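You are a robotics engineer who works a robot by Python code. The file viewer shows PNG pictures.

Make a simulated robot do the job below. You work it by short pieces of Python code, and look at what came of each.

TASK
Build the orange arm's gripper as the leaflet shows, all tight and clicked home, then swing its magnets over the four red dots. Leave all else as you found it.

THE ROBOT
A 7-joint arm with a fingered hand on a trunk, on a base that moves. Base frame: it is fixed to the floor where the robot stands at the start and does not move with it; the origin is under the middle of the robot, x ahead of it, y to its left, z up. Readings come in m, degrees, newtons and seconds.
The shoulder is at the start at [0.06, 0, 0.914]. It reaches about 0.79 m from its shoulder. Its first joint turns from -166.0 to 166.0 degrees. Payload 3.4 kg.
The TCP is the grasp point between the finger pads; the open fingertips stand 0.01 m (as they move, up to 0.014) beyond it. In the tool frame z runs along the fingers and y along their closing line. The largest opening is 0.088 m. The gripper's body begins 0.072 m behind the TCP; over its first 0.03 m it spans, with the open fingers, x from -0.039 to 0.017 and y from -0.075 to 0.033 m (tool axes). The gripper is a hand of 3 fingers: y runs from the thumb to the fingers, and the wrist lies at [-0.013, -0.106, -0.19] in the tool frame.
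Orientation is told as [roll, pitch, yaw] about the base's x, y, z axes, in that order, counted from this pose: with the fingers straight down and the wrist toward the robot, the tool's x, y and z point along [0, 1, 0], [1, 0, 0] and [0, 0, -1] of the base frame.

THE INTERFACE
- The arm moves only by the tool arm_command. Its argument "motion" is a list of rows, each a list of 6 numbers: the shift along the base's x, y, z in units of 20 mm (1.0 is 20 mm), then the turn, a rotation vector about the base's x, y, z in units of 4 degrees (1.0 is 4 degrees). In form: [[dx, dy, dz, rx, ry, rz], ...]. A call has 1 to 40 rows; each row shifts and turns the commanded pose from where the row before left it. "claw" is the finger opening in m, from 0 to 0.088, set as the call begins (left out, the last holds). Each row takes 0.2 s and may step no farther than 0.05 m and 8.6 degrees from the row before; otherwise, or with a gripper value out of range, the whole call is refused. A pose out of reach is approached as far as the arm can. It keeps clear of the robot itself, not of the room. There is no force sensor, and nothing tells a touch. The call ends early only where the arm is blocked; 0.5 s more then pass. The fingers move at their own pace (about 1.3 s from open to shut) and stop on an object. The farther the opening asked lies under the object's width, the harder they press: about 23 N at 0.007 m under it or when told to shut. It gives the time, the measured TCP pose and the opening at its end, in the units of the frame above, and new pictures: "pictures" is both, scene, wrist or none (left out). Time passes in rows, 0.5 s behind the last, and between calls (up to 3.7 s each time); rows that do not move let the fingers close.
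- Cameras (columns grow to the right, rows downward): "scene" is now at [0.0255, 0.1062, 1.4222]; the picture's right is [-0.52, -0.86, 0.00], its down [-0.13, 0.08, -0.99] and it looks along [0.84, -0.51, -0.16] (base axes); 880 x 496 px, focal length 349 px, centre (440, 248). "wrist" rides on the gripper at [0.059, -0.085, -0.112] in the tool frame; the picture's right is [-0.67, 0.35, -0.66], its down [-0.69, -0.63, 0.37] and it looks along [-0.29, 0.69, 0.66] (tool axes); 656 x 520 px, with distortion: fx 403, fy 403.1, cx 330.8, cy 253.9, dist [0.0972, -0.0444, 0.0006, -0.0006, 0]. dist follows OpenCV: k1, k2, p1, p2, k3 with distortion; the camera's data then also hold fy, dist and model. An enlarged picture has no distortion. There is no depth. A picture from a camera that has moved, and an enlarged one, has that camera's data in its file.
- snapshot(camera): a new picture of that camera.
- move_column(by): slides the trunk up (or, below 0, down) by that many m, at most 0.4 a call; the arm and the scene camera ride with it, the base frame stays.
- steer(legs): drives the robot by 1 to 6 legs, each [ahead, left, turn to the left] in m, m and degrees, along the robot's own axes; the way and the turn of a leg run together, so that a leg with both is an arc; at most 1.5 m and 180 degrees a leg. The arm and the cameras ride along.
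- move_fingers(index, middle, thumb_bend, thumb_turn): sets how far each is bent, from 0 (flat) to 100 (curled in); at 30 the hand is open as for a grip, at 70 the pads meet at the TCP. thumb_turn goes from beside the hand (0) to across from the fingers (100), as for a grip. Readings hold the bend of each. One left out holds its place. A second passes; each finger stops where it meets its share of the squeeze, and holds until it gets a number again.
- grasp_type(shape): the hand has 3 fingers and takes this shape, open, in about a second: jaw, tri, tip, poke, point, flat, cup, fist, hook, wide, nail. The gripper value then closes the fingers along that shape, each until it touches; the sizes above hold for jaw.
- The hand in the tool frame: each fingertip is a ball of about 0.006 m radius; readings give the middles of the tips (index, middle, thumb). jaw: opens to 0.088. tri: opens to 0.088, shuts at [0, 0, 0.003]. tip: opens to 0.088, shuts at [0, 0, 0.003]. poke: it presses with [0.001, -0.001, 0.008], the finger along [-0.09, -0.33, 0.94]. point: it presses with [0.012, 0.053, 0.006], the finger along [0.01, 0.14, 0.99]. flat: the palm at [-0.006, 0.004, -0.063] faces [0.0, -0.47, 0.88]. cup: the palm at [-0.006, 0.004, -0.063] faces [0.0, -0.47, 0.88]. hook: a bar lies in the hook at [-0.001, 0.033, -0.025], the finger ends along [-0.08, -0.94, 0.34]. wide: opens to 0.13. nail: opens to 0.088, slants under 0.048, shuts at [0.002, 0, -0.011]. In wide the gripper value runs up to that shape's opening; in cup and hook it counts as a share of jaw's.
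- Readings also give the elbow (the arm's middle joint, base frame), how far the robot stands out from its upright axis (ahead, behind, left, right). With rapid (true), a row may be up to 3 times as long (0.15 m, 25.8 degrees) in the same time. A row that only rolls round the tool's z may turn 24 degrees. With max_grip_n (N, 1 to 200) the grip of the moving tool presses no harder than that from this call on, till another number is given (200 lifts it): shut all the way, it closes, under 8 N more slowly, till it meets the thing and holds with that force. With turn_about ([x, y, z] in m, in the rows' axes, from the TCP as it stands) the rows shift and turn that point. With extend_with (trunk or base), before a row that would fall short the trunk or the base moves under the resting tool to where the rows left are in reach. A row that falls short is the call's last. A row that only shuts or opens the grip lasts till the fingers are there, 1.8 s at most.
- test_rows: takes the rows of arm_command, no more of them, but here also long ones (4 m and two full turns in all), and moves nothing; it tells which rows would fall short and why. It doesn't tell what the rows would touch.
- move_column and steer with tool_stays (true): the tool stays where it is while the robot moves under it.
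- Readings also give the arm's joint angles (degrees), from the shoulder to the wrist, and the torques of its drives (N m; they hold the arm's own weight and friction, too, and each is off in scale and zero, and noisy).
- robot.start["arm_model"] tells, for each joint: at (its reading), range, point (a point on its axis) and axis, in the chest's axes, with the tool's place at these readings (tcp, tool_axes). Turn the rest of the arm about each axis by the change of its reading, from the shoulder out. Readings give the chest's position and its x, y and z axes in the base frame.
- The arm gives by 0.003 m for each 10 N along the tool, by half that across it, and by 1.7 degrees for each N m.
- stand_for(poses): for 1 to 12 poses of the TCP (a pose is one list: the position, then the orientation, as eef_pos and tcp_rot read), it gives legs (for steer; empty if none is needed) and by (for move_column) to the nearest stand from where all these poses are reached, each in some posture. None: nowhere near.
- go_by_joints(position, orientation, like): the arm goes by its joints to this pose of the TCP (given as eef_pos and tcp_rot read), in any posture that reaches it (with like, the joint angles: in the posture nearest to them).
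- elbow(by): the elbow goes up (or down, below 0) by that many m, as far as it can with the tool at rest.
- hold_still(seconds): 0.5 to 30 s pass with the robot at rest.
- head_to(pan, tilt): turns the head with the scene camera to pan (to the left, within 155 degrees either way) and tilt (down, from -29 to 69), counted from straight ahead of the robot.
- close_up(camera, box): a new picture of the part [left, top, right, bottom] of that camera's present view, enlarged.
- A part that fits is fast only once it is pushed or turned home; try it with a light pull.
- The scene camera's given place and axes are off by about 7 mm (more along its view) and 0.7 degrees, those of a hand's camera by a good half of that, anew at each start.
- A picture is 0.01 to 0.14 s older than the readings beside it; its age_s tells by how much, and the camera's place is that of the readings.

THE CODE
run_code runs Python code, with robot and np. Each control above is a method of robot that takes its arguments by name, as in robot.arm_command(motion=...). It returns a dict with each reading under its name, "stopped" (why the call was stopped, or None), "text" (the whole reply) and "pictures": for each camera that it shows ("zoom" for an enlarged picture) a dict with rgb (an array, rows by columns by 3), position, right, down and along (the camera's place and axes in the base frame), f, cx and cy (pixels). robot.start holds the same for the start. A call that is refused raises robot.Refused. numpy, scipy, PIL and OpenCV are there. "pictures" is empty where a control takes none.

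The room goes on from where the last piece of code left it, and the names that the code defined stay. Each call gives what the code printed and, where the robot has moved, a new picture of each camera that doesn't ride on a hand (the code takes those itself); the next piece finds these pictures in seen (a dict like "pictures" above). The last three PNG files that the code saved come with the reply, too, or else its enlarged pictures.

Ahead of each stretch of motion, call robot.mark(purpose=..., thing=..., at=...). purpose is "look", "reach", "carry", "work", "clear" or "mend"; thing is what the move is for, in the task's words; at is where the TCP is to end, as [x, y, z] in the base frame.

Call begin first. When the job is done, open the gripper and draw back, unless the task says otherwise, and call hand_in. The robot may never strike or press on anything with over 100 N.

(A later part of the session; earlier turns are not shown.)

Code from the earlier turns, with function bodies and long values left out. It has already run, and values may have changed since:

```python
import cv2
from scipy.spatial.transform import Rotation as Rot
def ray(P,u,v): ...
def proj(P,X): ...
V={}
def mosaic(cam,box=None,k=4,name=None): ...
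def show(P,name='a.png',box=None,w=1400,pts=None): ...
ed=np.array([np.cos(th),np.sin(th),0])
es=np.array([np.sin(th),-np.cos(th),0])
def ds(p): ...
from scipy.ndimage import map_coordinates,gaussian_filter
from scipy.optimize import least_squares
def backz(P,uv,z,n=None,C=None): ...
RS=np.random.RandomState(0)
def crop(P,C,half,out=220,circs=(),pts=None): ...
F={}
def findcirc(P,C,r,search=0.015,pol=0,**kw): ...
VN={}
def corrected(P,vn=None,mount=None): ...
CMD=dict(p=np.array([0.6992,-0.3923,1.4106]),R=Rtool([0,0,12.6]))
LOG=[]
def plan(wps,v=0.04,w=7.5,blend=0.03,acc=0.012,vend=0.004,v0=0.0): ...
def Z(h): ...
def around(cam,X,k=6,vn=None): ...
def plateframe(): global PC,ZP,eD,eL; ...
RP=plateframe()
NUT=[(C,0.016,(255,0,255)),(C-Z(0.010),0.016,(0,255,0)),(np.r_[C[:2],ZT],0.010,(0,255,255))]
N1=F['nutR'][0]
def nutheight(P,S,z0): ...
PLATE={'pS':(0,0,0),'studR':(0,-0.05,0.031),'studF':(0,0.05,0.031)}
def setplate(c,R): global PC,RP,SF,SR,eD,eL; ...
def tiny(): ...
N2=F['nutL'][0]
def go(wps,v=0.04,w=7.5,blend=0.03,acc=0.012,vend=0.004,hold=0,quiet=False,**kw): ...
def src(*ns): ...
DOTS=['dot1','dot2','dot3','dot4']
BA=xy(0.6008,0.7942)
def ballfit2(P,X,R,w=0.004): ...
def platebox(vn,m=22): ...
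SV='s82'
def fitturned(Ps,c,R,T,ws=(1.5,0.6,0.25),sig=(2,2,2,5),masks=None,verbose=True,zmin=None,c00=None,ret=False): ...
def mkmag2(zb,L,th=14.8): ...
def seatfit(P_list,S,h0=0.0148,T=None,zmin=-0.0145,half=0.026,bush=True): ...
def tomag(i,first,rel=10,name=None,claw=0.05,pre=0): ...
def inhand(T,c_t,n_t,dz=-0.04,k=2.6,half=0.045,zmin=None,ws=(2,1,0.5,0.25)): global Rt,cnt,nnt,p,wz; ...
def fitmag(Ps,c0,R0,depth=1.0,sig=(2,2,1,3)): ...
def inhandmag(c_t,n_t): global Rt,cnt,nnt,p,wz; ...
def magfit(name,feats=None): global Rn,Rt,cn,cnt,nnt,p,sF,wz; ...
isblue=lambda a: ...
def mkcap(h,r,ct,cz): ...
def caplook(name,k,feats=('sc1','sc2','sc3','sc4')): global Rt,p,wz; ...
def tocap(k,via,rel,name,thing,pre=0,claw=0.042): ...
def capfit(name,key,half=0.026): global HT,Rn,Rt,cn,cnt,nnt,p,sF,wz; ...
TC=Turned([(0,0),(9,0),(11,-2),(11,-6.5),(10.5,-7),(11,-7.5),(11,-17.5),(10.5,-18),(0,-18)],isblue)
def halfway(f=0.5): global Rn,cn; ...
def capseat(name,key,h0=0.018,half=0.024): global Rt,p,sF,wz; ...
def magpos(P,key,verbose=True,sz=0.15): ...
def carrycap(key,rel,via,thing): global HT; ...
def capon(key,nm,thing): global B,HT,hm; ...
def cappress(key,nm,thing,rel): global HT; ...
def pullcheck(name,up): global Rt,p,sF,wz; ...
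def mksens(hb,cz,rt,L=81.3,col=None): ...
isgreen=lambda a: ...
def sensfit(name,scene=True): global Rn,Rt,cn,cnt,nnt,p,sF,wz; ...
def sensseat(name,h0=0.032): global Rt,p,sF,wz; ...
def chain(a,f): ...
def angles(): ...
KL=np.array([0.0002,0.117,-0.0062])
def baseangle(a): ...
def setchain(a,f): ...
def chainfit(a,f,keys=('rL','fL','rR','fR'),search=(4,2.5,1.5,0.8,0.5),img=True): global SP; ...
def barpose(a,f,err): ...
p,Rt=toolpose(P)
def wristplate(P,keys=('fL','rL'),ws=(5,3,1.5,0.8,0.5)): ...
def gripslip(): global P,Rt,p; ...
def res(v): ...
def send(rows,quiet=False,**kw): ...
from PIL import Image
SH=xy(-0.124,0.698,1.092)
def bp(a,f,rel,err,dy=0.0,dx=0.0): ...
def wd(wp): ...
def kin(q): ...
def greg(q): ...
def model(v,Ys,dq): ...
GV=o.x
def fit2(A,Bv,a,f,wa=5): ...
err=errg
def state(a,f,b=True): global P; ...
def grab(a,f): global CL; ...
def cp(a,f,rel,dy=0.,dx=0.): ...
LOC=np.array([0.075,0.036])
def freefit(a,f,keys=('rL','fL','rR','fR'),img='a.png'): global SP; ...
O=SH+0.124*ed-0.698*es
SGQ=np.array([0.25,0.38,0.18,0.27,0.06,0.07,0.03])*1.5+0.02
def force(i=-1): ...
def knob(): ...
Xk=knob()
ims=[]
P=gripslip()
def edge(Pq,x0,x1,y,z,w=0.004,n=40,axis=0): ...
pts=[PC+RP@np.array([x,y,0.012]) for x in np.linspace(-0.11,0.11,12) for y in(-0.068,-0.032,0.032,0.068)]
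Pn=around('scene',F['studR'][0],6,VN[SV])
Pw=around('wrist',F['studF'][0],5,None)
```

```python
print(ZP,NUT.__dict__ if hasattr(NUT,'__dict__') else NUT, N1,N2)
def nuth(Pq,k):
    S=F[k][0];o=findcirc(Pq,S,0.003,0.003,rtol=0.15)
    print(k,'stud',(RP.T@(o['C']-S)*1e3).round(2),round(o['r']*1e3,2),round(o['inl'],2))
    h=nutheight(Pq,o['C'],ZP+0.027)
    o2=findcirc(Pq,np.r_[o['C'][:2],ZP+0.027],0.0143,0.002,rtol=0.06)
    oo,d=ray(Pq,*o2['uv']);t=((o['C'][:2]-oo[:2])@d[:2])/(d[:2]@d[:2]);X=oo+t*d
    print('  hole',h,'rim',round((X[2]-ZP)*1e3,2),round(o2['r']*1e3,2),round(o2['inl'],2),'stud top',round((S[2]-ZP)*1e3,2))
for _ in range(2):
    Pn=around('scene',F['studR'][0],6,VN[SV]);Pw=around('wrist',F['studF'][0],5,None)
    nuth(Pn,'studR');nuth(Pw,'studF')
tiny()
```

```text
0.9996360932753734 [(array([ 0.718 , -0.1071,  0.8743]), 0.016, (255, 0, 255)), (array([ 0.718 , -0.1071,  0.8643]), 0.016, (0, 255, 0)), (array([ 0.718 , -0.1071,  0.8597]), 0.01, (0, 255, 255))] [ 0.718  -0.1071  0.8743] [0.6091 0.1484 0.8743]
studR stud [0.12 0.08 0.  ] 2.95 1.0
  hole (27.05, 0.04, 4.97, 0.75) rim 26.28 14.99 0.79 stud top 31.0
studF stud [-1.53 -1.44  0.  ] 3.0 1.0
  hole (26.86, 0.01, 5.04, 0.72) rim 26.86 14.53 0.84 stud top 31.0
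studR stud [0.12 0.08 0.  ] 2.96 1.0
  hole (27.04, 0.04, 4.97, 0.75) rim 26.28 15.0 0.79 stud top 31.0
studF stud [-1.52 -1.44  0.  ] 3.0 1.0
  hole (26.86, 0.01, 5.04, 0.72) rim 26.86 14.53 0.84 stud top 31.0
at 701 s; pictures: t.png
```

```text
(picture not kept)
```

```python
def wrench(i,sm=0.6):
    rd=LOG[i]['rd'];q=np.array(rd['joint angles']);e=np.array(rd['joint torques'])-greg(q)@GV[:28]-GV[28:35]
    ax,pt,Ts,tcp=kin(q);C=np.array(rd['chest axes']).T;J=np.cross(ax,tcp-pt)
    A=np.r_[np.c_[J,ax]/SGQ[:,None],np.c_[np.zeros((3,3)),np.eye(3)/sm]]
    w=np.linalg.lstsq(A,np.r_[e/SGQ,0,0,0],rcond=None)[0];return C@w[:3],C@w[3:]
for i,l in enumerate(LOG):
    rd=l['rd'];pp=np.array(rd['eef_pos']);d_=ds(pp)
    if abs(pp[2]-1.025)<0.008 and abs(d_[1]-0.795)<0.02 and rd['time_s']<450:
        f_,m_=wrench(i);print(i,rd['time_s'],d_.round(3),'yaw',rd['tcp_rot'][2],'lag',np.degrees(Rot.from_matrix(l['wR']@l['cR'].T).as_rotvec())[2].round(2),'gap',rd['finger_gap'],'Mz',m_[2].round(2),'F',f_.round(1),(np.array(rd['fingertips'])*1e3).round(1)[:,:2].tolist())
tiny()
```

```text
gap 0.0199 Mz 0.18 F [0.4 0.4 0.6] [[5.3, 15.1], [-9.1, 16.9], [-0.6, -19.1]]
107 242.1 [0.115 0.791 1.024] yaw -69.7 lag 0.18 gap 0.0209 Mz -0.09 F [-0.8  2.4  0. ] [[4.5, 16.2], [-9.1, 16.9], [0.4, -16.8]]
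108 243.4 [0.113 0.789 1.025] yaw -69.7 lag 0.24 gap 0.0366 Mz -0.05 F [ 1.1 -0.9 -0.6] [[5.7, 25.0], [-9.1, 24.7], [-0.1, -25.9]]
109 245.6 [0.112 0.786 1.025] yaw 40.3 lag 0.2 gap 0.0367 Mz 0.14 F [ 0.1 -1.2 -0.5] [[5.7, 25.0], [-9.1, 24.7], [-0.1, -25.9]]
110 246.8 [0.109 0.788 1.023] yaw 40.0 lag 0.01 gap 0.0213 Mz 0.06 F [3.6 1.6 1.3] [[5.8, 15.1], [-10.4, 16.1], [2.0, -17.6]]
111 248.1 [0.11  0.786 1.023] yaw 20.4 lag 0.46 gap 0.0194 Mz 0.11 F [ 3.1 -1.2 -0.7] [[5.0, 14.7], [-9.8, 16.6], [-0.2, -17.9]]
112 249.5 [0.113 0.785 1.024] yaw -4.2 lag 0.73 gap 0.0198 Mz -0.31 F [ 0.9 -0.1  1.7] [[4.3, 13.4], [-8.1, 18.1], [-3.4, -17.8]]
113 251.0 [0.119 0.787 1.025] yaw -29.3 lag 0.63 gap 0.0145 Mz 0.09 F [-11.9  -5.7   1.4] [[4.6, 8.9], [-9.8, 15.8], [7.5, 2.9]]
115 253.9 [0.114 0.789 1.024] yaw -14.8 lag 0.18 gap 0.0401 Mz 0.14 F [ 0.9 -1.1 -0.6] [[4.0, 24.8], [-9.2, 25.9], [-0.1, -27.1]]
116 255.5 [0.114 0.789 1.024] yaw -14.8 lag 0.19 gap 0.0199 Mz -0.11 F [-0.4 -0.4  2.2] [[5.9, 14.5], [-8.5, 17.3], [-0.4, -17.0]]
117 256.9 [0.114 0.789 1.025] yaw -22.5 lag 0.47 gap 0.0203 Mz -0.05 F [-1.3 -3.2  0.3] [[4.8, 13.8], [-9.0, 17.0], [-2.2, -18.2]]
118 258.2 [0.114 0.789 1.025] yaw -30.1 lag 0.87 gap 0.0197 Mz -0.16 F [-4.2 -2.7  0.6] [[6.0, 14.1], [-7.8, 18.4], [-3.0, -17.6]]
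119 259.4 [0.113 0.789 1.025] yaw -30.6 lag 0.36 gap 0.0379 Mz -0.11 F [ 1.3 -0.2  0.2] [[4.8, 27.6], [-9.4, 25.4], [-0.4, -26.6]]
126 277.1 [0.204 0.794 1.031] yaw 100.3 lag 0.19 gap 0.0224 Mz 0.02 F [-0.7  0.7 -2.7] [[5.3, 15.3], [-9.3, 19.3], [1.0, -14.5]]
127 281.0 [0.217 0.791 1.029] yaw -69.8 lag -0.01 gap 0.0224 Mz 0.2 F [-2.8 -2.3 -1.1] [[5.8, 14.6], [-9.3, 19.3], [-0.6, -15.0]]
128 282.1 [0.216 0.792 1.026] yaw -70.0 lag -0.0 gap 0.0374 Mz -0.02 F [ 0.5 -0.2  0.1] [[4.7, 23.9], [-8.4, 24.7], [1.3, -25.9]]
129 284.9 [0.209 0.793 1.028] yaw 100.1 lag 0.07 gap 0.0375 Mz 0.18 F [ 1.1 -0.6  0. ] [[4.5, 23.8], [-8.4, 24.7], [1.3, -25.9]]
130 286.4 [0.209 0.792 1.028] yaw 100.1 lag 0.13 gap 0.021 Mz 0.03 F [2.4 0.4 1.5] [[4.9, 16.2], [-9.2, 17.6], [-0.1, -17.2]]
131 290.1 [0.215 0.792 1.028] yaw -69.9 lag 0.13 gap 0.0221 Mz -0.02 F [-0.6 -3.6  0.2] [[5.1, 15.4], [-9.2, 17.6], [-0.1, -17.2]]
132 291.4 [0.213 0.794 1.027] yaw -69.9 lag 0.16 gap 0.0381 Mz -0.05 F [ 0.6  0.  -0. ] [[5.3, 25.1], [-10.2, 24.9], [0.6, -26.0]]
133 294.2 [0.209 0.792 1.028] yaw 100.2 lag 0.14 gap 0.0381 Mz 0.09 F [ 0.6 -0.2 -0.5] [[5.3, 25.1], [-10.2, 24.9], [0.6, -26.0]]
134 295.9 [0.209 0.793 1.028] yaw 100.0 lag -0.02 gap 0.0234 Mz -0.02 F [-0.6  1.5  0.3] [[4.7, 17.0], [-9.7, 16.5], [-0.3, -18.5]]
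135 299.3 [0.213 0.792 1.028] yaw -69.7 lag 0.36 gap 0.0211 Mz -0.25 F [ 5.5 -0.4  1.7] [[6.0, 16.3], [-8.8, 17.4], [-1.0, -16.7]]
136 300.6 [0.214 0.792 1.028] yaw -69.4 lag 0.43 gap 0.0373 Mz -0.08 F [ 0.7 -0.  -0.6] [[4.4, 25.1], [-9.0, 24.3], [0.3, -25.5]]
137 303.4 [0.21  0.792 1.029] yaw 100.0 lag 0.17 gap 0.0374 Mz -0.04 F [-0.1  0.8 -0.3] [[4.4, 25.1], [-9.0, 24.3], [0.3, -25.5]]
138 305.0 [0.209 0.793 1.028] yaw 100.0 lag -0.04 gap 0.022 Mz 0.04 F [0.7 1.  0.2] [[4.8, 15.7], [-9.4, 17.1], [1.9, -17.8]]
139 309.1 [0.214 0.793 1.027] yaw -69.7 lag 0.34 gap 0.0219 Mz 0.21 F [-1.1 -2.8 -0.5] [[4.6, 15.8], [-9.2, 15.6], [1.9, -17.8]]
140 310.4 [0.213 0.792 1.026] yaw -69.7 lag 0.29 gap 0.0376 Mz -0.14 F [ 2.  -0.4 -0.3] [[5.4, 23.9], [-9.3, 25.4], [0.6, -27.4]]
141 313.3 [0.209 0.793 1.026] yaw 99.9 lag 0.01 gap 0.0372 Mz -0.14 F [-0.9  1.2 -0.5] [[5.4, 23.9], [-9.3, 25.4], [0.5, -26.0]]
142 314.9 [0.209 0.792 1.026] yaw 99.9 lag -0.02 gap 0.0202 Mz -0.01 F [ 2.2 -1.   0.7] [[3.9, 16.0], [-9.7, 16.8], [-0.3, -16.4]]
143 318.5 [0.214 0.792 1.026] yaw -69.9 lag 0.14 gap 0.0199 Mz -0.04 F [ 0.  -1.6  2.1] [[6.0, 14.7], [-9.9, 16.2], [0.6, -18.5]]
144 319.7 [0.214 0.792 1.026] yaw -69.9 lag 0.07 gap 0.0365 Mz -0.09 F [ 0.8 -0.2 -0.8] [[6.1, 25.1], [-10.1, 24.8], [0.3, -25.4]]
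145 322.5 [0.208 0.792 1.027] yaw 100.1 lag 0.17 gap 0.0373 Mz 0.14 F [ 1.  -0.8 -0.4] [[6.1, 25.1], [-10.1, 24.8], [0.3, -24.5]]
146 324.5 [0.209 0.791 1.026] yaw 100.0 lag -0.03 gap 0.0204 Mz 0.11 F [ 4.  -0.2  1.4] [[5.5, 15.8], [-10.6, 16.9], [-0.3, -17.6]]
147 328.0 [0.214 0.791 1.027] yaw -69.8 lag 0.1 gap 0.0221 Mz -0.12 F [1.4 0.6 2.6] [[6.2, 14.9], [-10.6, 16.9], [-0.3, -17.6]]
148 329.3 [0.215 0.792 1.027] yaw -70.0 lag 0.17 gap 0.0363 Mz -0.02 F [ 0.1 -0.  -0.6] [[6.6, 25.1], [-8.8, 24.9], [-0.2, -26.3]]
149 332.3 [0.211 0.793 1.026] yaw 100.1 lag 0.08 gap 0.0364 Mz 0.08 F [ 1.1 -0.5 -0.5] [[6.6, 25.1], [-8.8, 24.9], [-0.2, -26.3]]
150 333.9 [0.211 0.792 1.026] yaw 100.0 lag -0.13 gap 0.0197 Mz 0.03 F [ 0.9 -0.5  2.1] [[5.0, 16.9], [-10.3, 15.3], [-0.7, -18.2]]
151 337.4 [0.213 0.791 1.026] yaw -69.9 lag -0.06 gap 0.0207 Mz -0.26 F [ 4.5  0.1 -1. ] [[6.8, 15.8], [-10.2, 15.5], [-0.7, -18.2]]
152 338.6 [0.214 0.791 1.025] yaw -69.7 lag 0.25 gap 0.0378 Mz 0.01 F [-0.3  0.3 -0. ] [[5.7, 24.9], [-9.5, 25.3], [-0.8, -26.0]]
153 341.4 [0.21  0.791 1.026] yaw 100.0 lag -0.07 gap 0.0384 Mz 0.12 F [ 0.9 -0.8 -0.8] [[5.7, 24.9], [-10.0, 25.3], [-0.8, -26.0]]
154 343.0 [0.209 0.792 1.024] yaw 99.7 lag -0.31 gap 0.0207 Mz 0.1 F [3.  0.  2.1] [[5.3, 13.7], [-8.8, 16.3], [0.2, -17.9]]
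155 347.2 [0.215 0.792 1.025] yaw -69.8 lag 0.12 gap 0.0217 Mz -0.02 F [-0.4 -0.6 -0.8] [[5.3, 13.7], [-9.1, 16.5], [-0.3, -17.8]]
156 348.6 [0.213 0.792 1.023] yaw -69.8 lag 0.09 gap 0.0359 Mz -0.03 F [ 0.4 -0.2  0.2] [[5.1, 24.9], [-9.5, 24.7], [0.0, -24.9]]
157 351.4 [0.208 0.791 1.024] yaw 99.9 lag -0.26 gap 0.0358 Mz 0.13 F [ 1.1 -0.7 -0.4] [[5.1, 24.9], [-9.5, 24.7], [0.0, -24.9]]
158 353.1 [0.208 0.791 1.024] yaw 99.8 lag -0.24 gap 0.0189 Mz -0.05 F [1.  0.2 0.7] [[5.8, 15.9], [-8.8, 15.7], [0.5, -17.8]]
159 355.3 [0.211 0.788 1.024] yaw 25.1 lag 0.08 gap 0.0193 Mz -0.02 F [-1.4 -2.3  2.7] [[5.4, 15.0], [-9.4, 16.4], [0.5, -18.1]]
160 356.5 [0.212 0.79  1.023] yaw 10.3 lag 0.22 gap 0.0199 Mz -0.02 F [-1.6 -1.5  2.4] [[6.6, 14.8], [-9.4, 16.4], [0.5, -18.1]]
161 357.6 [0.214 0.79  1.023] yaw -1.8 lag 0.13 gap 0.0199 Mz -0.24 F [-2.2  0.9  1.9] [[6.6, 14.8], [-9.4, 16.4], [0.5, -18.1]]
162 358.8 [0.213 0.789 1.023] yaw -11.9 lag 0.03 gap 0.0199 Mz -0.03 F [-1.  -0.8  2.3] [[6.6, 14.8], [-9.4, 16.4], [1.1, -18.3]]
163 359.7 [0.214 0.789 1.023] yaw -19.6 lag 0.3 gap 0.0199 Mz -0.24 F [-2.   0.2  2.1] [[6.6, 14.8], [-9.4, 16.4], [0.2, -18.5]]
164 360.6 [0.215 0.789 1.023] yaw -27.7 lag 0.23 gap 0.0198 Mz -0.16 F [-2.9 -1.4  2.2] [[6.6, 14.8], [-9.2, 17.0], [-1.4, -18.0]]
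165 361.6 [0.214 0.79  1.022] yaw -35.6 lag 0.53 gap 0.0198 Mz -0.24 F [-2.1 -1.5  2.6] [[6.6, 14.8], [-9.2, 17.0], [-2.5, -17.6]]
166 362.6 [0.216 0.79  1.024] yaw -43.8 lag 0.37 gap 0.0198 Mz -0.41 F [-4.4 -1.5  2.2] [[4.9, 13.9], [-9.2, 17.0], [-1.7, -19.4]]
167 363.7 [0.218 0.791 1.022] yaw -51.5 lag 0.49 gap 0.0202 Mz -0.25 F [-7.1 -3.6  1.1] [[4.9, 13.0], [-9.2, 17.0], [6.7, -14.2]]
168 365.0 [0.213 0.792 1.023] yaw -52.0 lag -0.02 gap 0.037 Mz -0.01 F [ 0.7 -0.1 -0.2] [[4.9, 25.3], [-8.6, 24.7], [0.8, -25.6]]
169 366.6 [0.213 0.79  1.024] yaw -15.1 lag 0.01 gap 0.0364 Mz -0.13 F [-1.3  1.5  0.5] [[4.9, 25.3], [-10.4, 25.2], [0.8, -25.6]]
170 368.2 [0.213 0.789 1.024] yaw -15.2 lag -0.08 gap 0.02 Mz -0.0 F [ 0.8 -1.4  0.7] [[5.0, 14.3], [-9.1, 16.4], [1.3, -18.4]]
171 369.6 [0.214 0.79  1.023] yaw -24.8 lag 0.01 gap 0.0196 Mz 0.09 F [-1.5 -2.9  0. ] [[5.8, 14.1], [-9.1, 16.4], [-1.1, -18.1]]
172 370.9 [0.215 0.789 1.023] yaw -31.4 lag 0.55 gap 0.02 Mz -0.14 F [-1.5 -4.6 -0.3] [[6.0, 14.0], [-8.3, 17.1], [-1.1, -18.1]]
173 371.9 [0.215 0.788 1.025] yaw -37.5 lag 0.41 gap 0.0203 Mz -0.17 F [-4.1 -3.7  1.9] [[6.0, 14.0], [-7.6, 16.8], [-1.2, -17.1]]
174 373.2 [0.212 0.79  1.024] yaw -38.1 lag -0.09 gap 0.0383 Mz -0.1 F [ 0.6  0.  -0.6] [[4.7, 26.6], [-9.7, 25.5], [-0.2, -25.6]]
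at 701 s; pictures: t.png
```

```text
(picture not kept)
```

```python
setchain(21.8,0.1);grab(21.8,0.1)
PATH=[(24,0.1,8.3,0),(27,0.1,7.3,0.0005),(31,0,6,0.0015),(36,0,4.5,0.0025),(42,0,3,0.003)]
wps=[cp(a,f,rel,dy=dy) for a,f,rel,dy in PATH]
robot.mark(purpose='work',thing="swing the magnets over the red dots",at=[float(x) for x in wps[-1][0]+err])
r=go(wps,v=0.008,acc=0.002,blend=0.004,vend=0.002)
def look(a,f):
    global P
    try: a=baseangle(a+0.25)-0.25
    except Exception as e: print('base?',e)
    setchain(a,f);P=gripslip()
    def r0(v):
        fl,c,R=chain(a,v[0]);return (R.T@(p-c))[:2]-LOC
    f=least_squares(r0,[f]).x[0];setchain(a,f)
    for _ in range(2):
        c0=F['fL'][0]+Z(0.0412);c_,R_,E=fitturned([P],c0,np.eye(3),TC,ws=(5,3,1.5,0.8,0.5),sig=(6,6,0.1,0.1),verbose=False,ret=True)
        print('fL',(RP.T@(c_-c0)*1e3).round(1),len(E[0][1]))
        if len(E[0][1])>70: a,f=fit2(np.array([PLATE['fL'][:2]],float),c_[None,:2],a,f)
    f_,m_,e=force();print('F',(RP.T@f_).round(1))
    show(P,'a.png',w=900,pts=proj(P,np.array([F[k][0]+Z(0.0412) for k in('rL','fL')]+[F['studF'][0]])))
    return a,f
LOC=np.array([0.0666,0.041])
a5,f5=look(42,0)
CAPS=freefit(a5,f5,img='b.png')
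```

```text
contact (commanded), plate frame [ 0.0598  0.0632 -0.0014]
t 704.6 cmd [ 0.8178 -0.592   1.0017] [ 0.   0.  15.7] | eef-cmd [-8.  -3.2 -6.6] cam-cmd [-7.6 -3.  -5.5] [-0.35  0.17 -0.08] gap 0.0077 bend [68.0, 71.0, 56.0, 98.0]
   q [-9.4, 12.8, -61.8, 121.1, 61.6, 46.0, -95.2] tq [-1.18, -7.66, 0.15, -10.29, 2.62, 0.2, 0.52] trunk 0.024 tips [[0.8, 7.3, 3.8], [-9.0, 2.5, 3.3], [3.1, -26.6, 3.7]]
base angle 42.71 radius 0.2998 inl 0.98
fL [ 1.4 -0.3 -0.4] 107
base 42.42 plate 0.36 bend -42.06 res [ 0.2 -0.1 -0.2] local tcp [ 0.0652  0.0411 -0.0045]
fL [ 0.1  0.2 -0.4] 107
base 42.40 plate 0.37 bend -42.03 res [ 0.1 -0.  -0.1] local tcp [ 0.0652  0.041  -0.0045]
F [-0.1 -9.9  9.3]
rL off (plate frame, mm) [ 0.  -3.4 -0. ] 132 [0.2917 0.897  1.0528]
fL off (plate frame, mm) [0. 0. 0.] 0 [0.19   0.8977 1.0528]
rR off (plate frame, mm) [0. 0. 0.] 0 [0.2894 1.0972 1.0528]
fR off (plate frame, mm) [0. 0. 0.] 0 [0.1889 1.0977 1.0528]
at 705 s; pictures: scene, a.png, b.png
```

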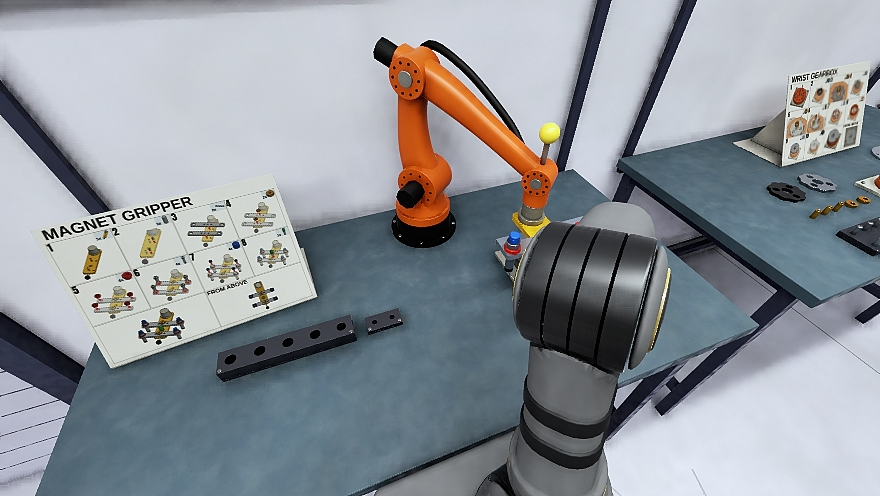

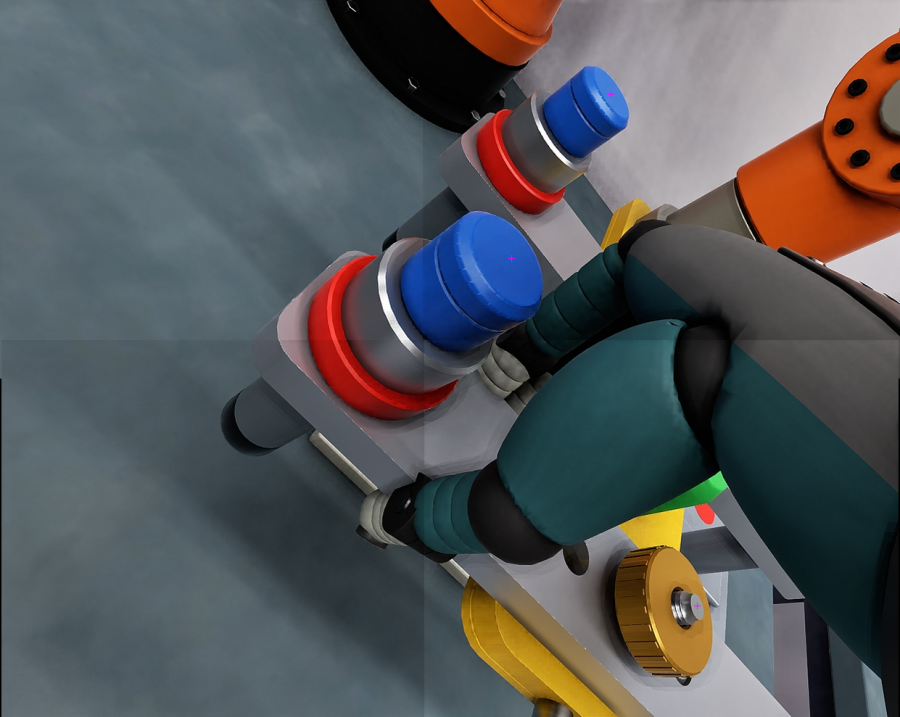

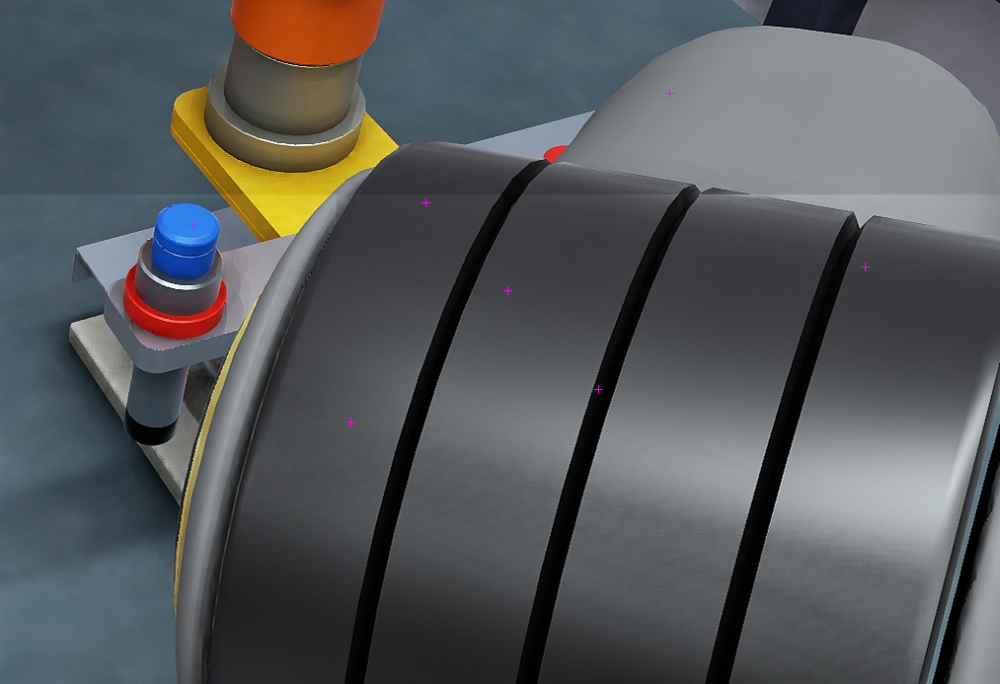

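```python
print([ds(d_).round(4) for d_ in (DOTS.values() if isinstance(DOTS,dict) else DOTS)])
grab(a5,f5)
PATH=[(46,0.3,2.5,0),(50,0.3,2,0.0003),(54,0.3,1.5,0.0006),(58,0.3,1,0.001),(62.5,0.3,1,0.001)]
wps=[cp(a,f,rel,dy=dy) for a,f,rel,dy in PATH]
robot.mark(purpose='work',thing="swing the magnets over the red dots",at=[float(x) for x in wps[-1][0]+err])
r=go(wps,v=0.009,acc=0.002,blend=0.004,vend=0.002)
LOC=np.array([0.065,0.042])
a6,f6=look(62.5,0.3)
CAPS=freefit(a6,f6,img='b.png')
```

```text
Traceback (most recent call last):
  File "code255", line 1, in <module>
    print([ds(d_).round(4) for d_ in (DOTS.values() if isinstance(DOTS,dict) else DOTS)])
           ~~^^^^
  File "code11", line 4, in ds
    def ds(p): p=np.array(p,float);return np.array([(p-O)@ed,(p-O)@es,p[2]])
                 ~~~~~~~~^^^^^^^^^
ValueError: could not convert string to float: 'dot1'
at 705 s; pictures: none, as the robot has not moved
```

```python
print([(k,ds(F[k][0]).round(4),F[k][1]) for k in DOTS])
assert max(F[k][0][2] for k in DOTS)<0.942
grab(a5,f5)
PATH=[(46,0.3,2.5,0),(50,0.3,2,0.0003),(54,0.3,1.5,0.0006),(58,0.3,1,0.001),(62.5,0.3,1,0.001)]
wps=[cp(a,f,rel,dy=dy) for a,f,rel,dy in PATH]
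robot.mark(purpose='work',thing="swing the magnets over the red dots",at=[float(x) for x in wps[-1][0]+err])
r=go(wps,v=0.009,acc=0.002,blend=0.004,vend=0.002)
LOC=np.array([0.065,0.042])
a6,f6=look(62.5,0.3)
CAPS=freefit(a6,f6,img='b.png')
```

```text
[('dot1', array([0.3828, 0.9644, 0.9238]), np.float64(0.014203847420657095)), ('dot2', array([0.3812, 1.1644, 0.9238]), np.float64(0.01391784648514007)), ('dot3', array([0.2813, 1.1636, 0.9238]), np.float64(0.013934974295135351)), ('dot4', array([0.2828, 0.9636, 0.9238]), np.float64(0.01395297074796623))]
contact (commanded), plate frame [ 0.0627  0.0672 -0.0014]
t 708.8 cmd [ 0.9122 -0.637   1.0017] [ 0.   0.  13.7] | eef-cmd [-3.  -2.4 -7. ] cam-cmd [-3.  -3.6 -7.3] [ 0.3   0.72 -0.15] gap 0.006 bend [61.0, 69.0, 60.0, 99.0]
   q [6.3, 37.8, -52.8, 92.8, 72.8, 58.3, -87.4] tq [0.8, -13.46, -4.29, -6.89, 1.1, 0.53, 0.31] trunk 0.024 tips [[1.0, 12.3, 5.5], [-10.1, 5.9, 4.9], [3.0, -20.0, 2.5]]
base angle 64.61 radius 0.3007 inl 0.92
fL [ 2.   0.6 -0.4] 101
base 64.22 plate -0.56 bend -64.77 res [ 0.7 -0.2 -0.7] local tcp [ 0.065   0.0465 -0.0052]
fL [ 0.3  0.6 -0.4] 100
base 64.14 plate -0.56 bend -64.70 res [ 0.3 -0.1 -0.4] local tcp [ 0.0649  0.0462 -0.0052]
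F [1.9 1.9 9.7]
rL off (plate frame, mm) [-0.1 -4.9 -0. ] 83 [0.3855 0.9635 1.0528]
fL off (plate frame, mm) [0. 0. 0.] 0 [0.2823 0.9623 1.0528]
rR off (plate frame, mm) [0. 0. 0.] 0 [0.3785 1.1634 1.0528]
fR off (plate frame, mm) [0. 0. 0.] 0 [0.278  1.1623 1.0528]
at 709 s; pictures: scene, a.png, b.png
```

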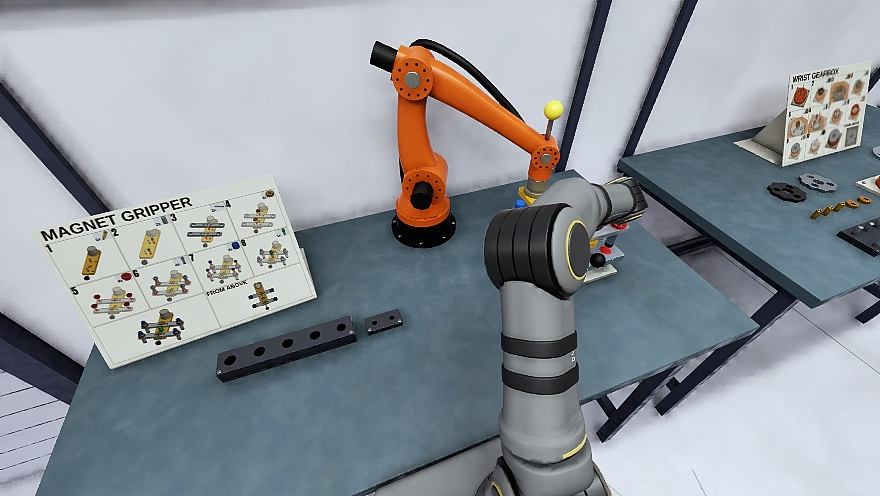

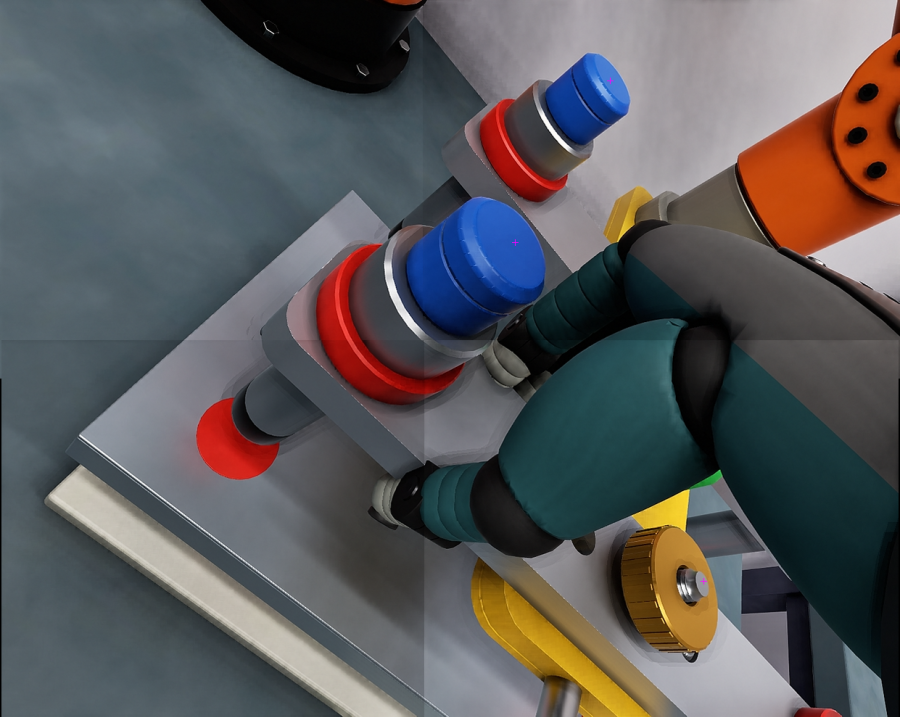

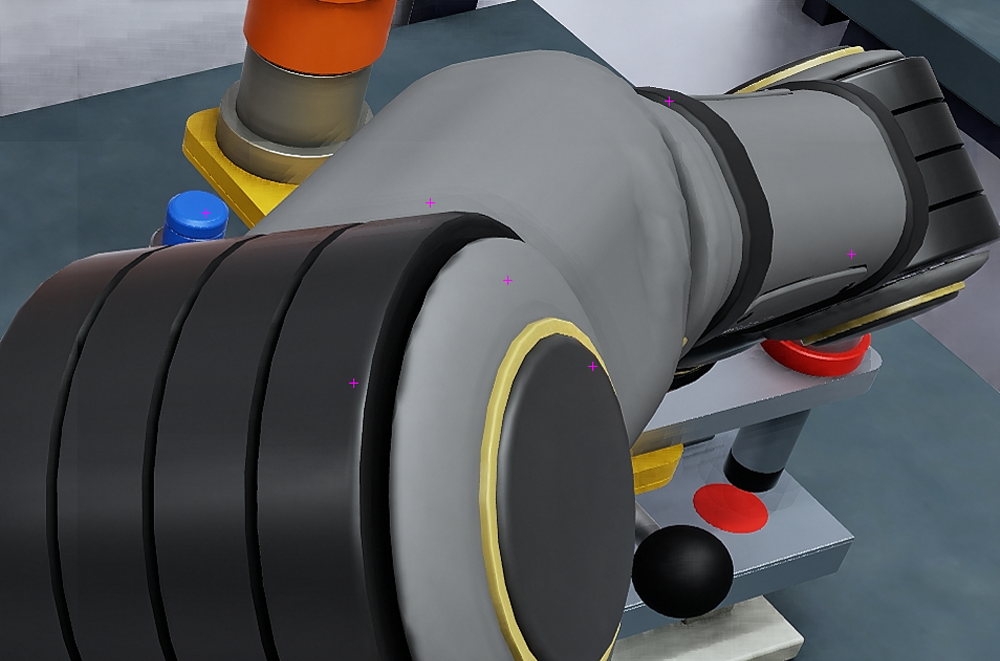

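```python
setchain(64.5,-0.45)
Xk=knob();ab=baseangle(64.6)
for a in(64.3,64.6):
    v=Xk-chain(a,0)[0];print(a,np.degrees(np.arctan2(v@es,-v@ed)).round(2),np.linalg.norm(v[:2]).round(4))
def wmeas():
    global P
    P=gripslip();out={}
    o=findcirc(P,F['dot4'][0],0.014,0.006,rtol=0.05);out['dot4']=RP.T@(o['C']-F['dot4'][0])*1e3
    Pw=around('wrist',F['studF'][0],5,None);o=findcirc(Pw,F['studF'][0],0.003,0.004,rtol=0.15);out['studF']=RP.T@(o['C']-F['studF'][0])*1e3
    for k in('fL','rL'):
        c0=F[k][0]+Z(0.0412);c_,R_,E=fitturned([P],c0,np.eye(3),TC,ws=(5,3,1.5,0.8,0.5),sig=(6,6,0.1,0.1),verbose=False,ret=True);out[k]=RP.T@(c_-c0)*1e3
    print({k:v.round(2).tolist() for k,v in out.items()})
    print('front bar edge',edge(P,-0.1,0.105,0.0695,0.012,w=0.004,n=60))
    print('front bar edge, right half',edge(P,-0.08,0.01,0.0695,0.012,w=0.004,n=40))
    return out
m0=wmeas()
pts=[PC+RP@np.array([x,y,0.012]) for x in np.linspace(-0.11,0.11,12) for y in(0.0695,)]
show(P,'a.png',w=1240,pts=proj(P,np.array(pts+[F['dot4'][0]])))
```

```text
knob [0.2128 1.0608 0.9934] 0.9666666666666667 off [1.9868 1.8457 0.    ]
base angle 64.63 radius 0.3007 inl 0.95
64.3 -0.84 0.2579
64.6 -0.98 0.2593
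{'dot4': [-0.7, 0.85, 0.0], 'studF': [1.69, 2.79, 0.0], 'fL': [1.31, 1.79, -0.4], 'rL': [0.17, -2.8, -0.38]}
front bar edge angle -1.05 deg, offset at 0: 2.1 mm, inliers 26
front bar edge, right half angle -1.40 deg, offset at 0: 2.0 mm, inliers 20
at 709 s; pictures: a.png
```

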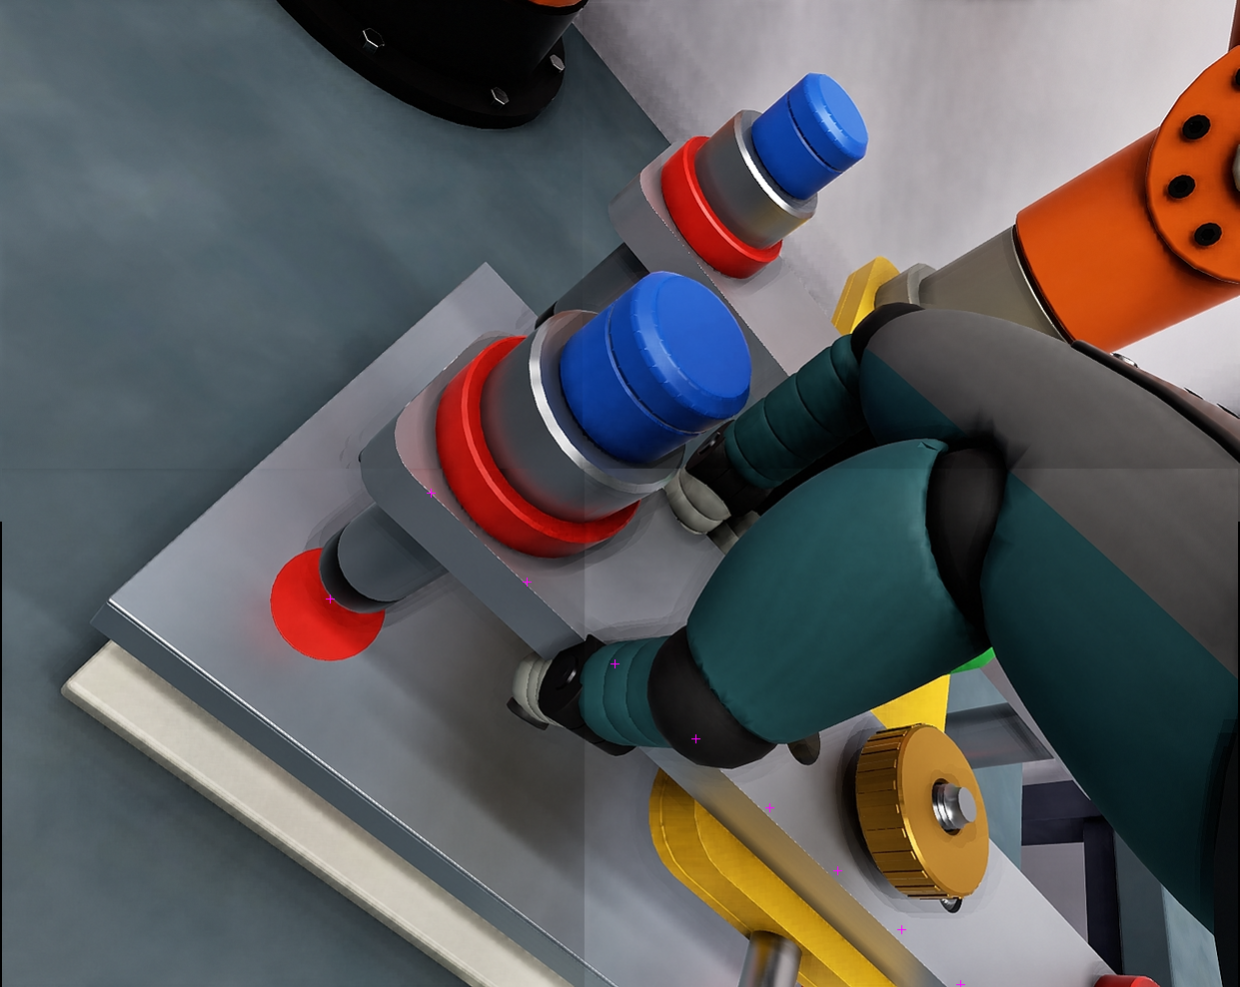

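```python
tgt=CMD['p']+RP@np.array([0,0.010,0])
robot.mark(purpose='work',thing="light pull on the front bar to check it is tight",at=[float(x) for x in tgt+err])
rows=[[0.]*6]+plan([tgt],v=0.003,acc=0.002,vend=0.002)
r=send(rows,claw=0.040,max_grip_n=200)
f_,m_,e=force();print('F',(RP.T@f_).round(1))
m1=wmeas();print('tcp local',RP.T@(p-PC))
Xk=knob();ab=baseangle(64.6)
show(P,'a.png',w=1000,pts=proj(P,np.array(pts+[F['dot4'][0]])))
```

```text
t 711.2 cmd [ 0.9025 -0.6391  1.0017] [ 0.   0.  13.7] | eef-cmd [-1.6 -0.9 -2.2] cam-cmd [-2.5 -1.1 -2.6] [ 0.2   0.01 -0.3 ] gap 0.0413 bend [49.0, 50.0, 52.0, 100.0]
   q [5.9, 35.7, -53.3, 95.3, 72.7, 57.6, -89.1] tq [1.29, -8.82, -3.59, -3.84, -0.15, 0.24, 0.23] trunk 0.024 tips [[5.0, 27.9, 3.3], [-9.4, 26.6, 4.1], [0.2, -27.4, 3.7]]
F [1.3 3.4 0.4]
{'dot4': [0.83, -0.47, 0.0], 'studF': [1.21, 0.28, 0.0], 'fL': [2.48, -0.23, 0.27], 'rL': [1.17, -6.45, 0.08]}
front bar edge angle -1.05 deg, offset at 0: 0.1 mm, inliers 32
front bar edge, right half angle -1.03 deg, offset at 0: 0.1 mm, inliers 25
tcp local [ 0.0683  0.0568 -0.0006]
knob [0.2133 1.0611 0.9934] 0.7583333333333333 off [1.6651 1.4129 0.    ]
base angle 64.75 radius 0.3008 inl 0.97
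at 711 s; pictures: scene, a.png
```

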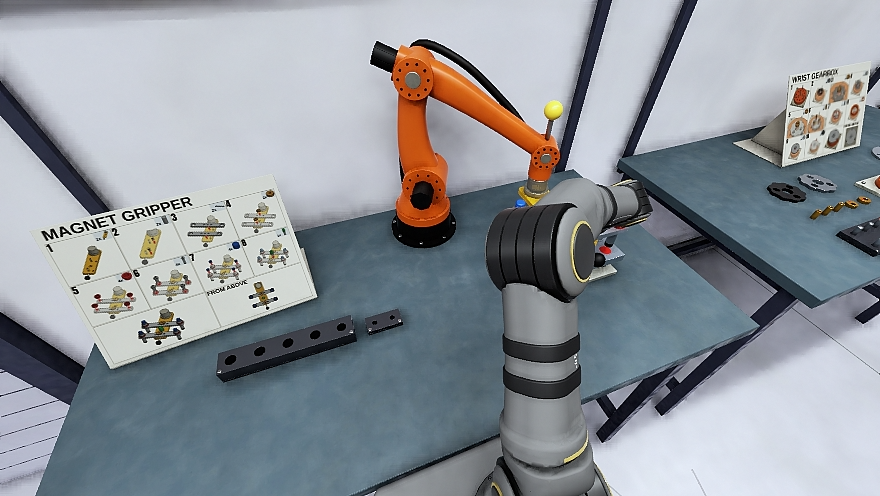

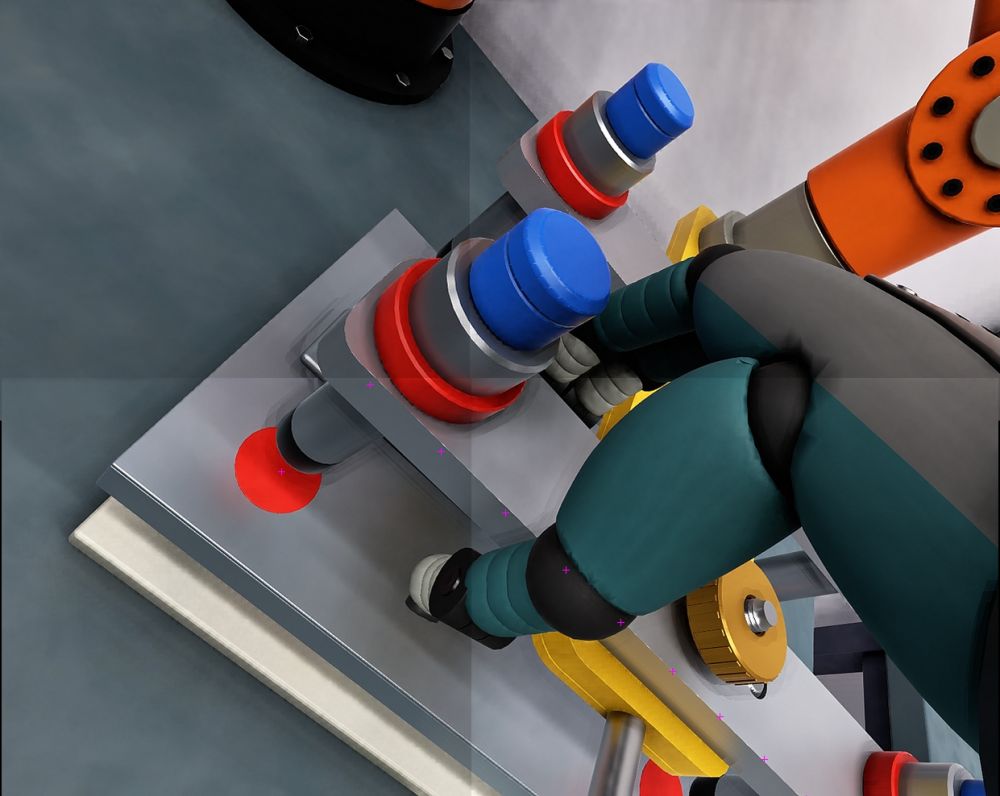

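```python
SP0=SP
SP1=corrected(mosaic('scene',platebox(VN[SV],30),6),VN[SV])
def shiftof(X,half):
    a=crop(SP0,X,half,240);b=crop(SP1,X,half,240)
    ga=cv2.cvtColor(a,cv2.COLOR_RGB2GRAY).astype(np.float32);gb=cv2.cvtColor(b,cv2.COLOR_RGB2GRAY).astype(np.float32)
    M=np.eye(2,3,dtype=np.float32)
    cc,M=cv2.findTransformECC(ga,gb,M,cv2.MOTION_TRANSLATION,(3,100,1e-6),None,5)
    h=SP1['f']*half/np.linalg.norm(X-SP1['position']);d=M[:,2]*2*h/240
    X1=backz(SP1,proj(SP1,X)[0]+d,X[2])[0]
    return np.vstack([a,b]),(RP.T@(X1-X)*1e3).round(2),round(cc,3)
ims=[]
for nm,X,h in(('dot3',F['dot3'][0],0.018),('fR tip',F['fR'][0]-Z(0.062),0.012),('bar end',PC+RP@np.array([-0.112,0.068,0.006]),0.012),('knob',PC+RP@np.array(KL),0.02),('rL cap',F['rL'][0]+Z(0.038)+RP@np.array([0,-0.004,0]),0.012),('plate corner',PC+RP@np.array([0.034,-0.17,-0.004]),0.014)):
    im,d_,cc=shiftof(X,h);print(nm,d_,cc);ims.append(im)
Image.fromarray(np.hstack(ims)).save('a.png')
```

```text
dot3 [-0.36 -0.32  0.  ] 0.987
fR tip [-0.29 -0.48  0.  ] 0.996
bar end [0.68 0.11 0.  ] 0.373
knob [-0.26 -0.38  0.  ] 0.744
rL cap [-0.3  -0.66  0.  ] 0.787
plate corner [-0.39 -0.59  0.  ] 0.987
at 711 s; pictures: a.png
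```

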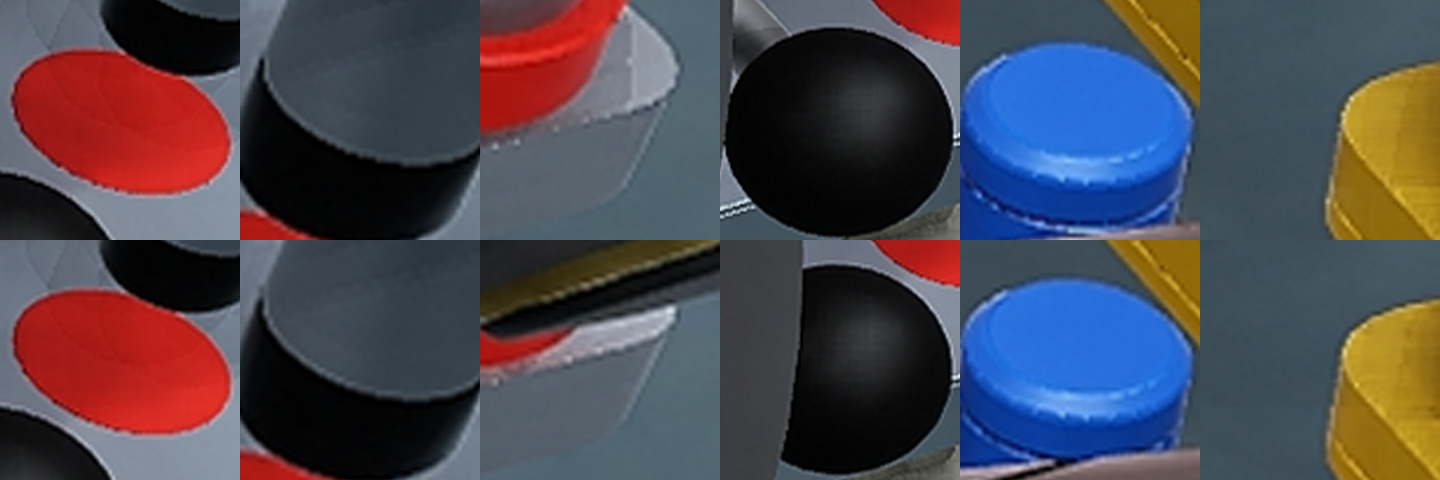

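```python
tgt=CMD['p']+RP@np.array([0,0.004,0])
robot.mark(purpose='work',thing="light pull on the front bar to check it is tight",at=[float(x) for x in tgt+err])
r=go([tgt],v=0.002,acc=0.002,vend=0.002)
f_,m_,e=force();print('F',(RP.T@f_).round(1))
m2=wmeas();print('tcp local',RP.T@(p-PC))
SP1=corrected(mosaic('scene',platebox(VN[SV],30),6),VN[SV]);ims=[]
for nm,X,h in(('dot3',F['dot3'][0],0.018),('fR tip',F['fR'][0]-Z(0.062),0.012),('knob',PC+RP@np.array(KL),0.02),('rL cap',F['rL'][0]+Z(0.038)+RP@np.array([0,-0.004,0]),0.012),('plate corner',PC+RP@np.array([0.034,-0.17,-0.004]),0.014)):
    try:
        im,d_,cc=shiftof(X,h);print(nm,d_,cc);ims.append(im)
    except Exception as e: print(nm,'no match')
Image.fromarray(np.hstack(ims)).save('a.png');Image.fromarray(P['rgb']).save('b.png')
```

```text
t 712.2 cmd [ 0.8985 -0.6399  1.0017] [ 0.   0.  13.7] | eef-cmd [-0.1 -0.2 -3.5] cam-cmd [ 0.4 -1.  -4.5] [ 0.22  0.11 -0.34] gap 0.0435 bend [48.0, 50.0, 52.0, 100.0]
   q [5.9, 35.2, -53.4, 95.9, 72.5, 57.6, -89.5] tq [3.51, -8.58, -5.52, -2.58, -1.16, 0.35, 0.14] trunk 0.024 tips [[5.3, 29.8, 4.3], [-9.7, 29.2, 3.5], [0.2, -27.4, 3.7]]
F [ 1.  10.2  1.9]
{'dot4': [0.12, -0.39, 0.0], 'studF': [2.83, 1.57, 0.0], 'fL': [1.82, 0.19, -0.45], 'rL': [0.58, -3.85, -0.3]}
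front bar edge angle -1.10 deg, offset at 0: 0.7 mm, inliers 32
front bar edge, right half angle -1.12 deg, offset at 0: 0.7 mm, inliers 27
tcp local [ 0.0678  0.0579 -0.0025]
dot3 [-0.33 -0.1   0.  ] 0.991
fR tip [-0.27 -0.27  0.  ] 0.992
knob [-0.27 -0.16  0.  ] 0.702
rL cap [-0.29 -0.4   0.  ] 0.693
plate corner [-0.34 -0.3   0.  ] 0.984
at 712 s; pictures: scene, a.png, b.png
```

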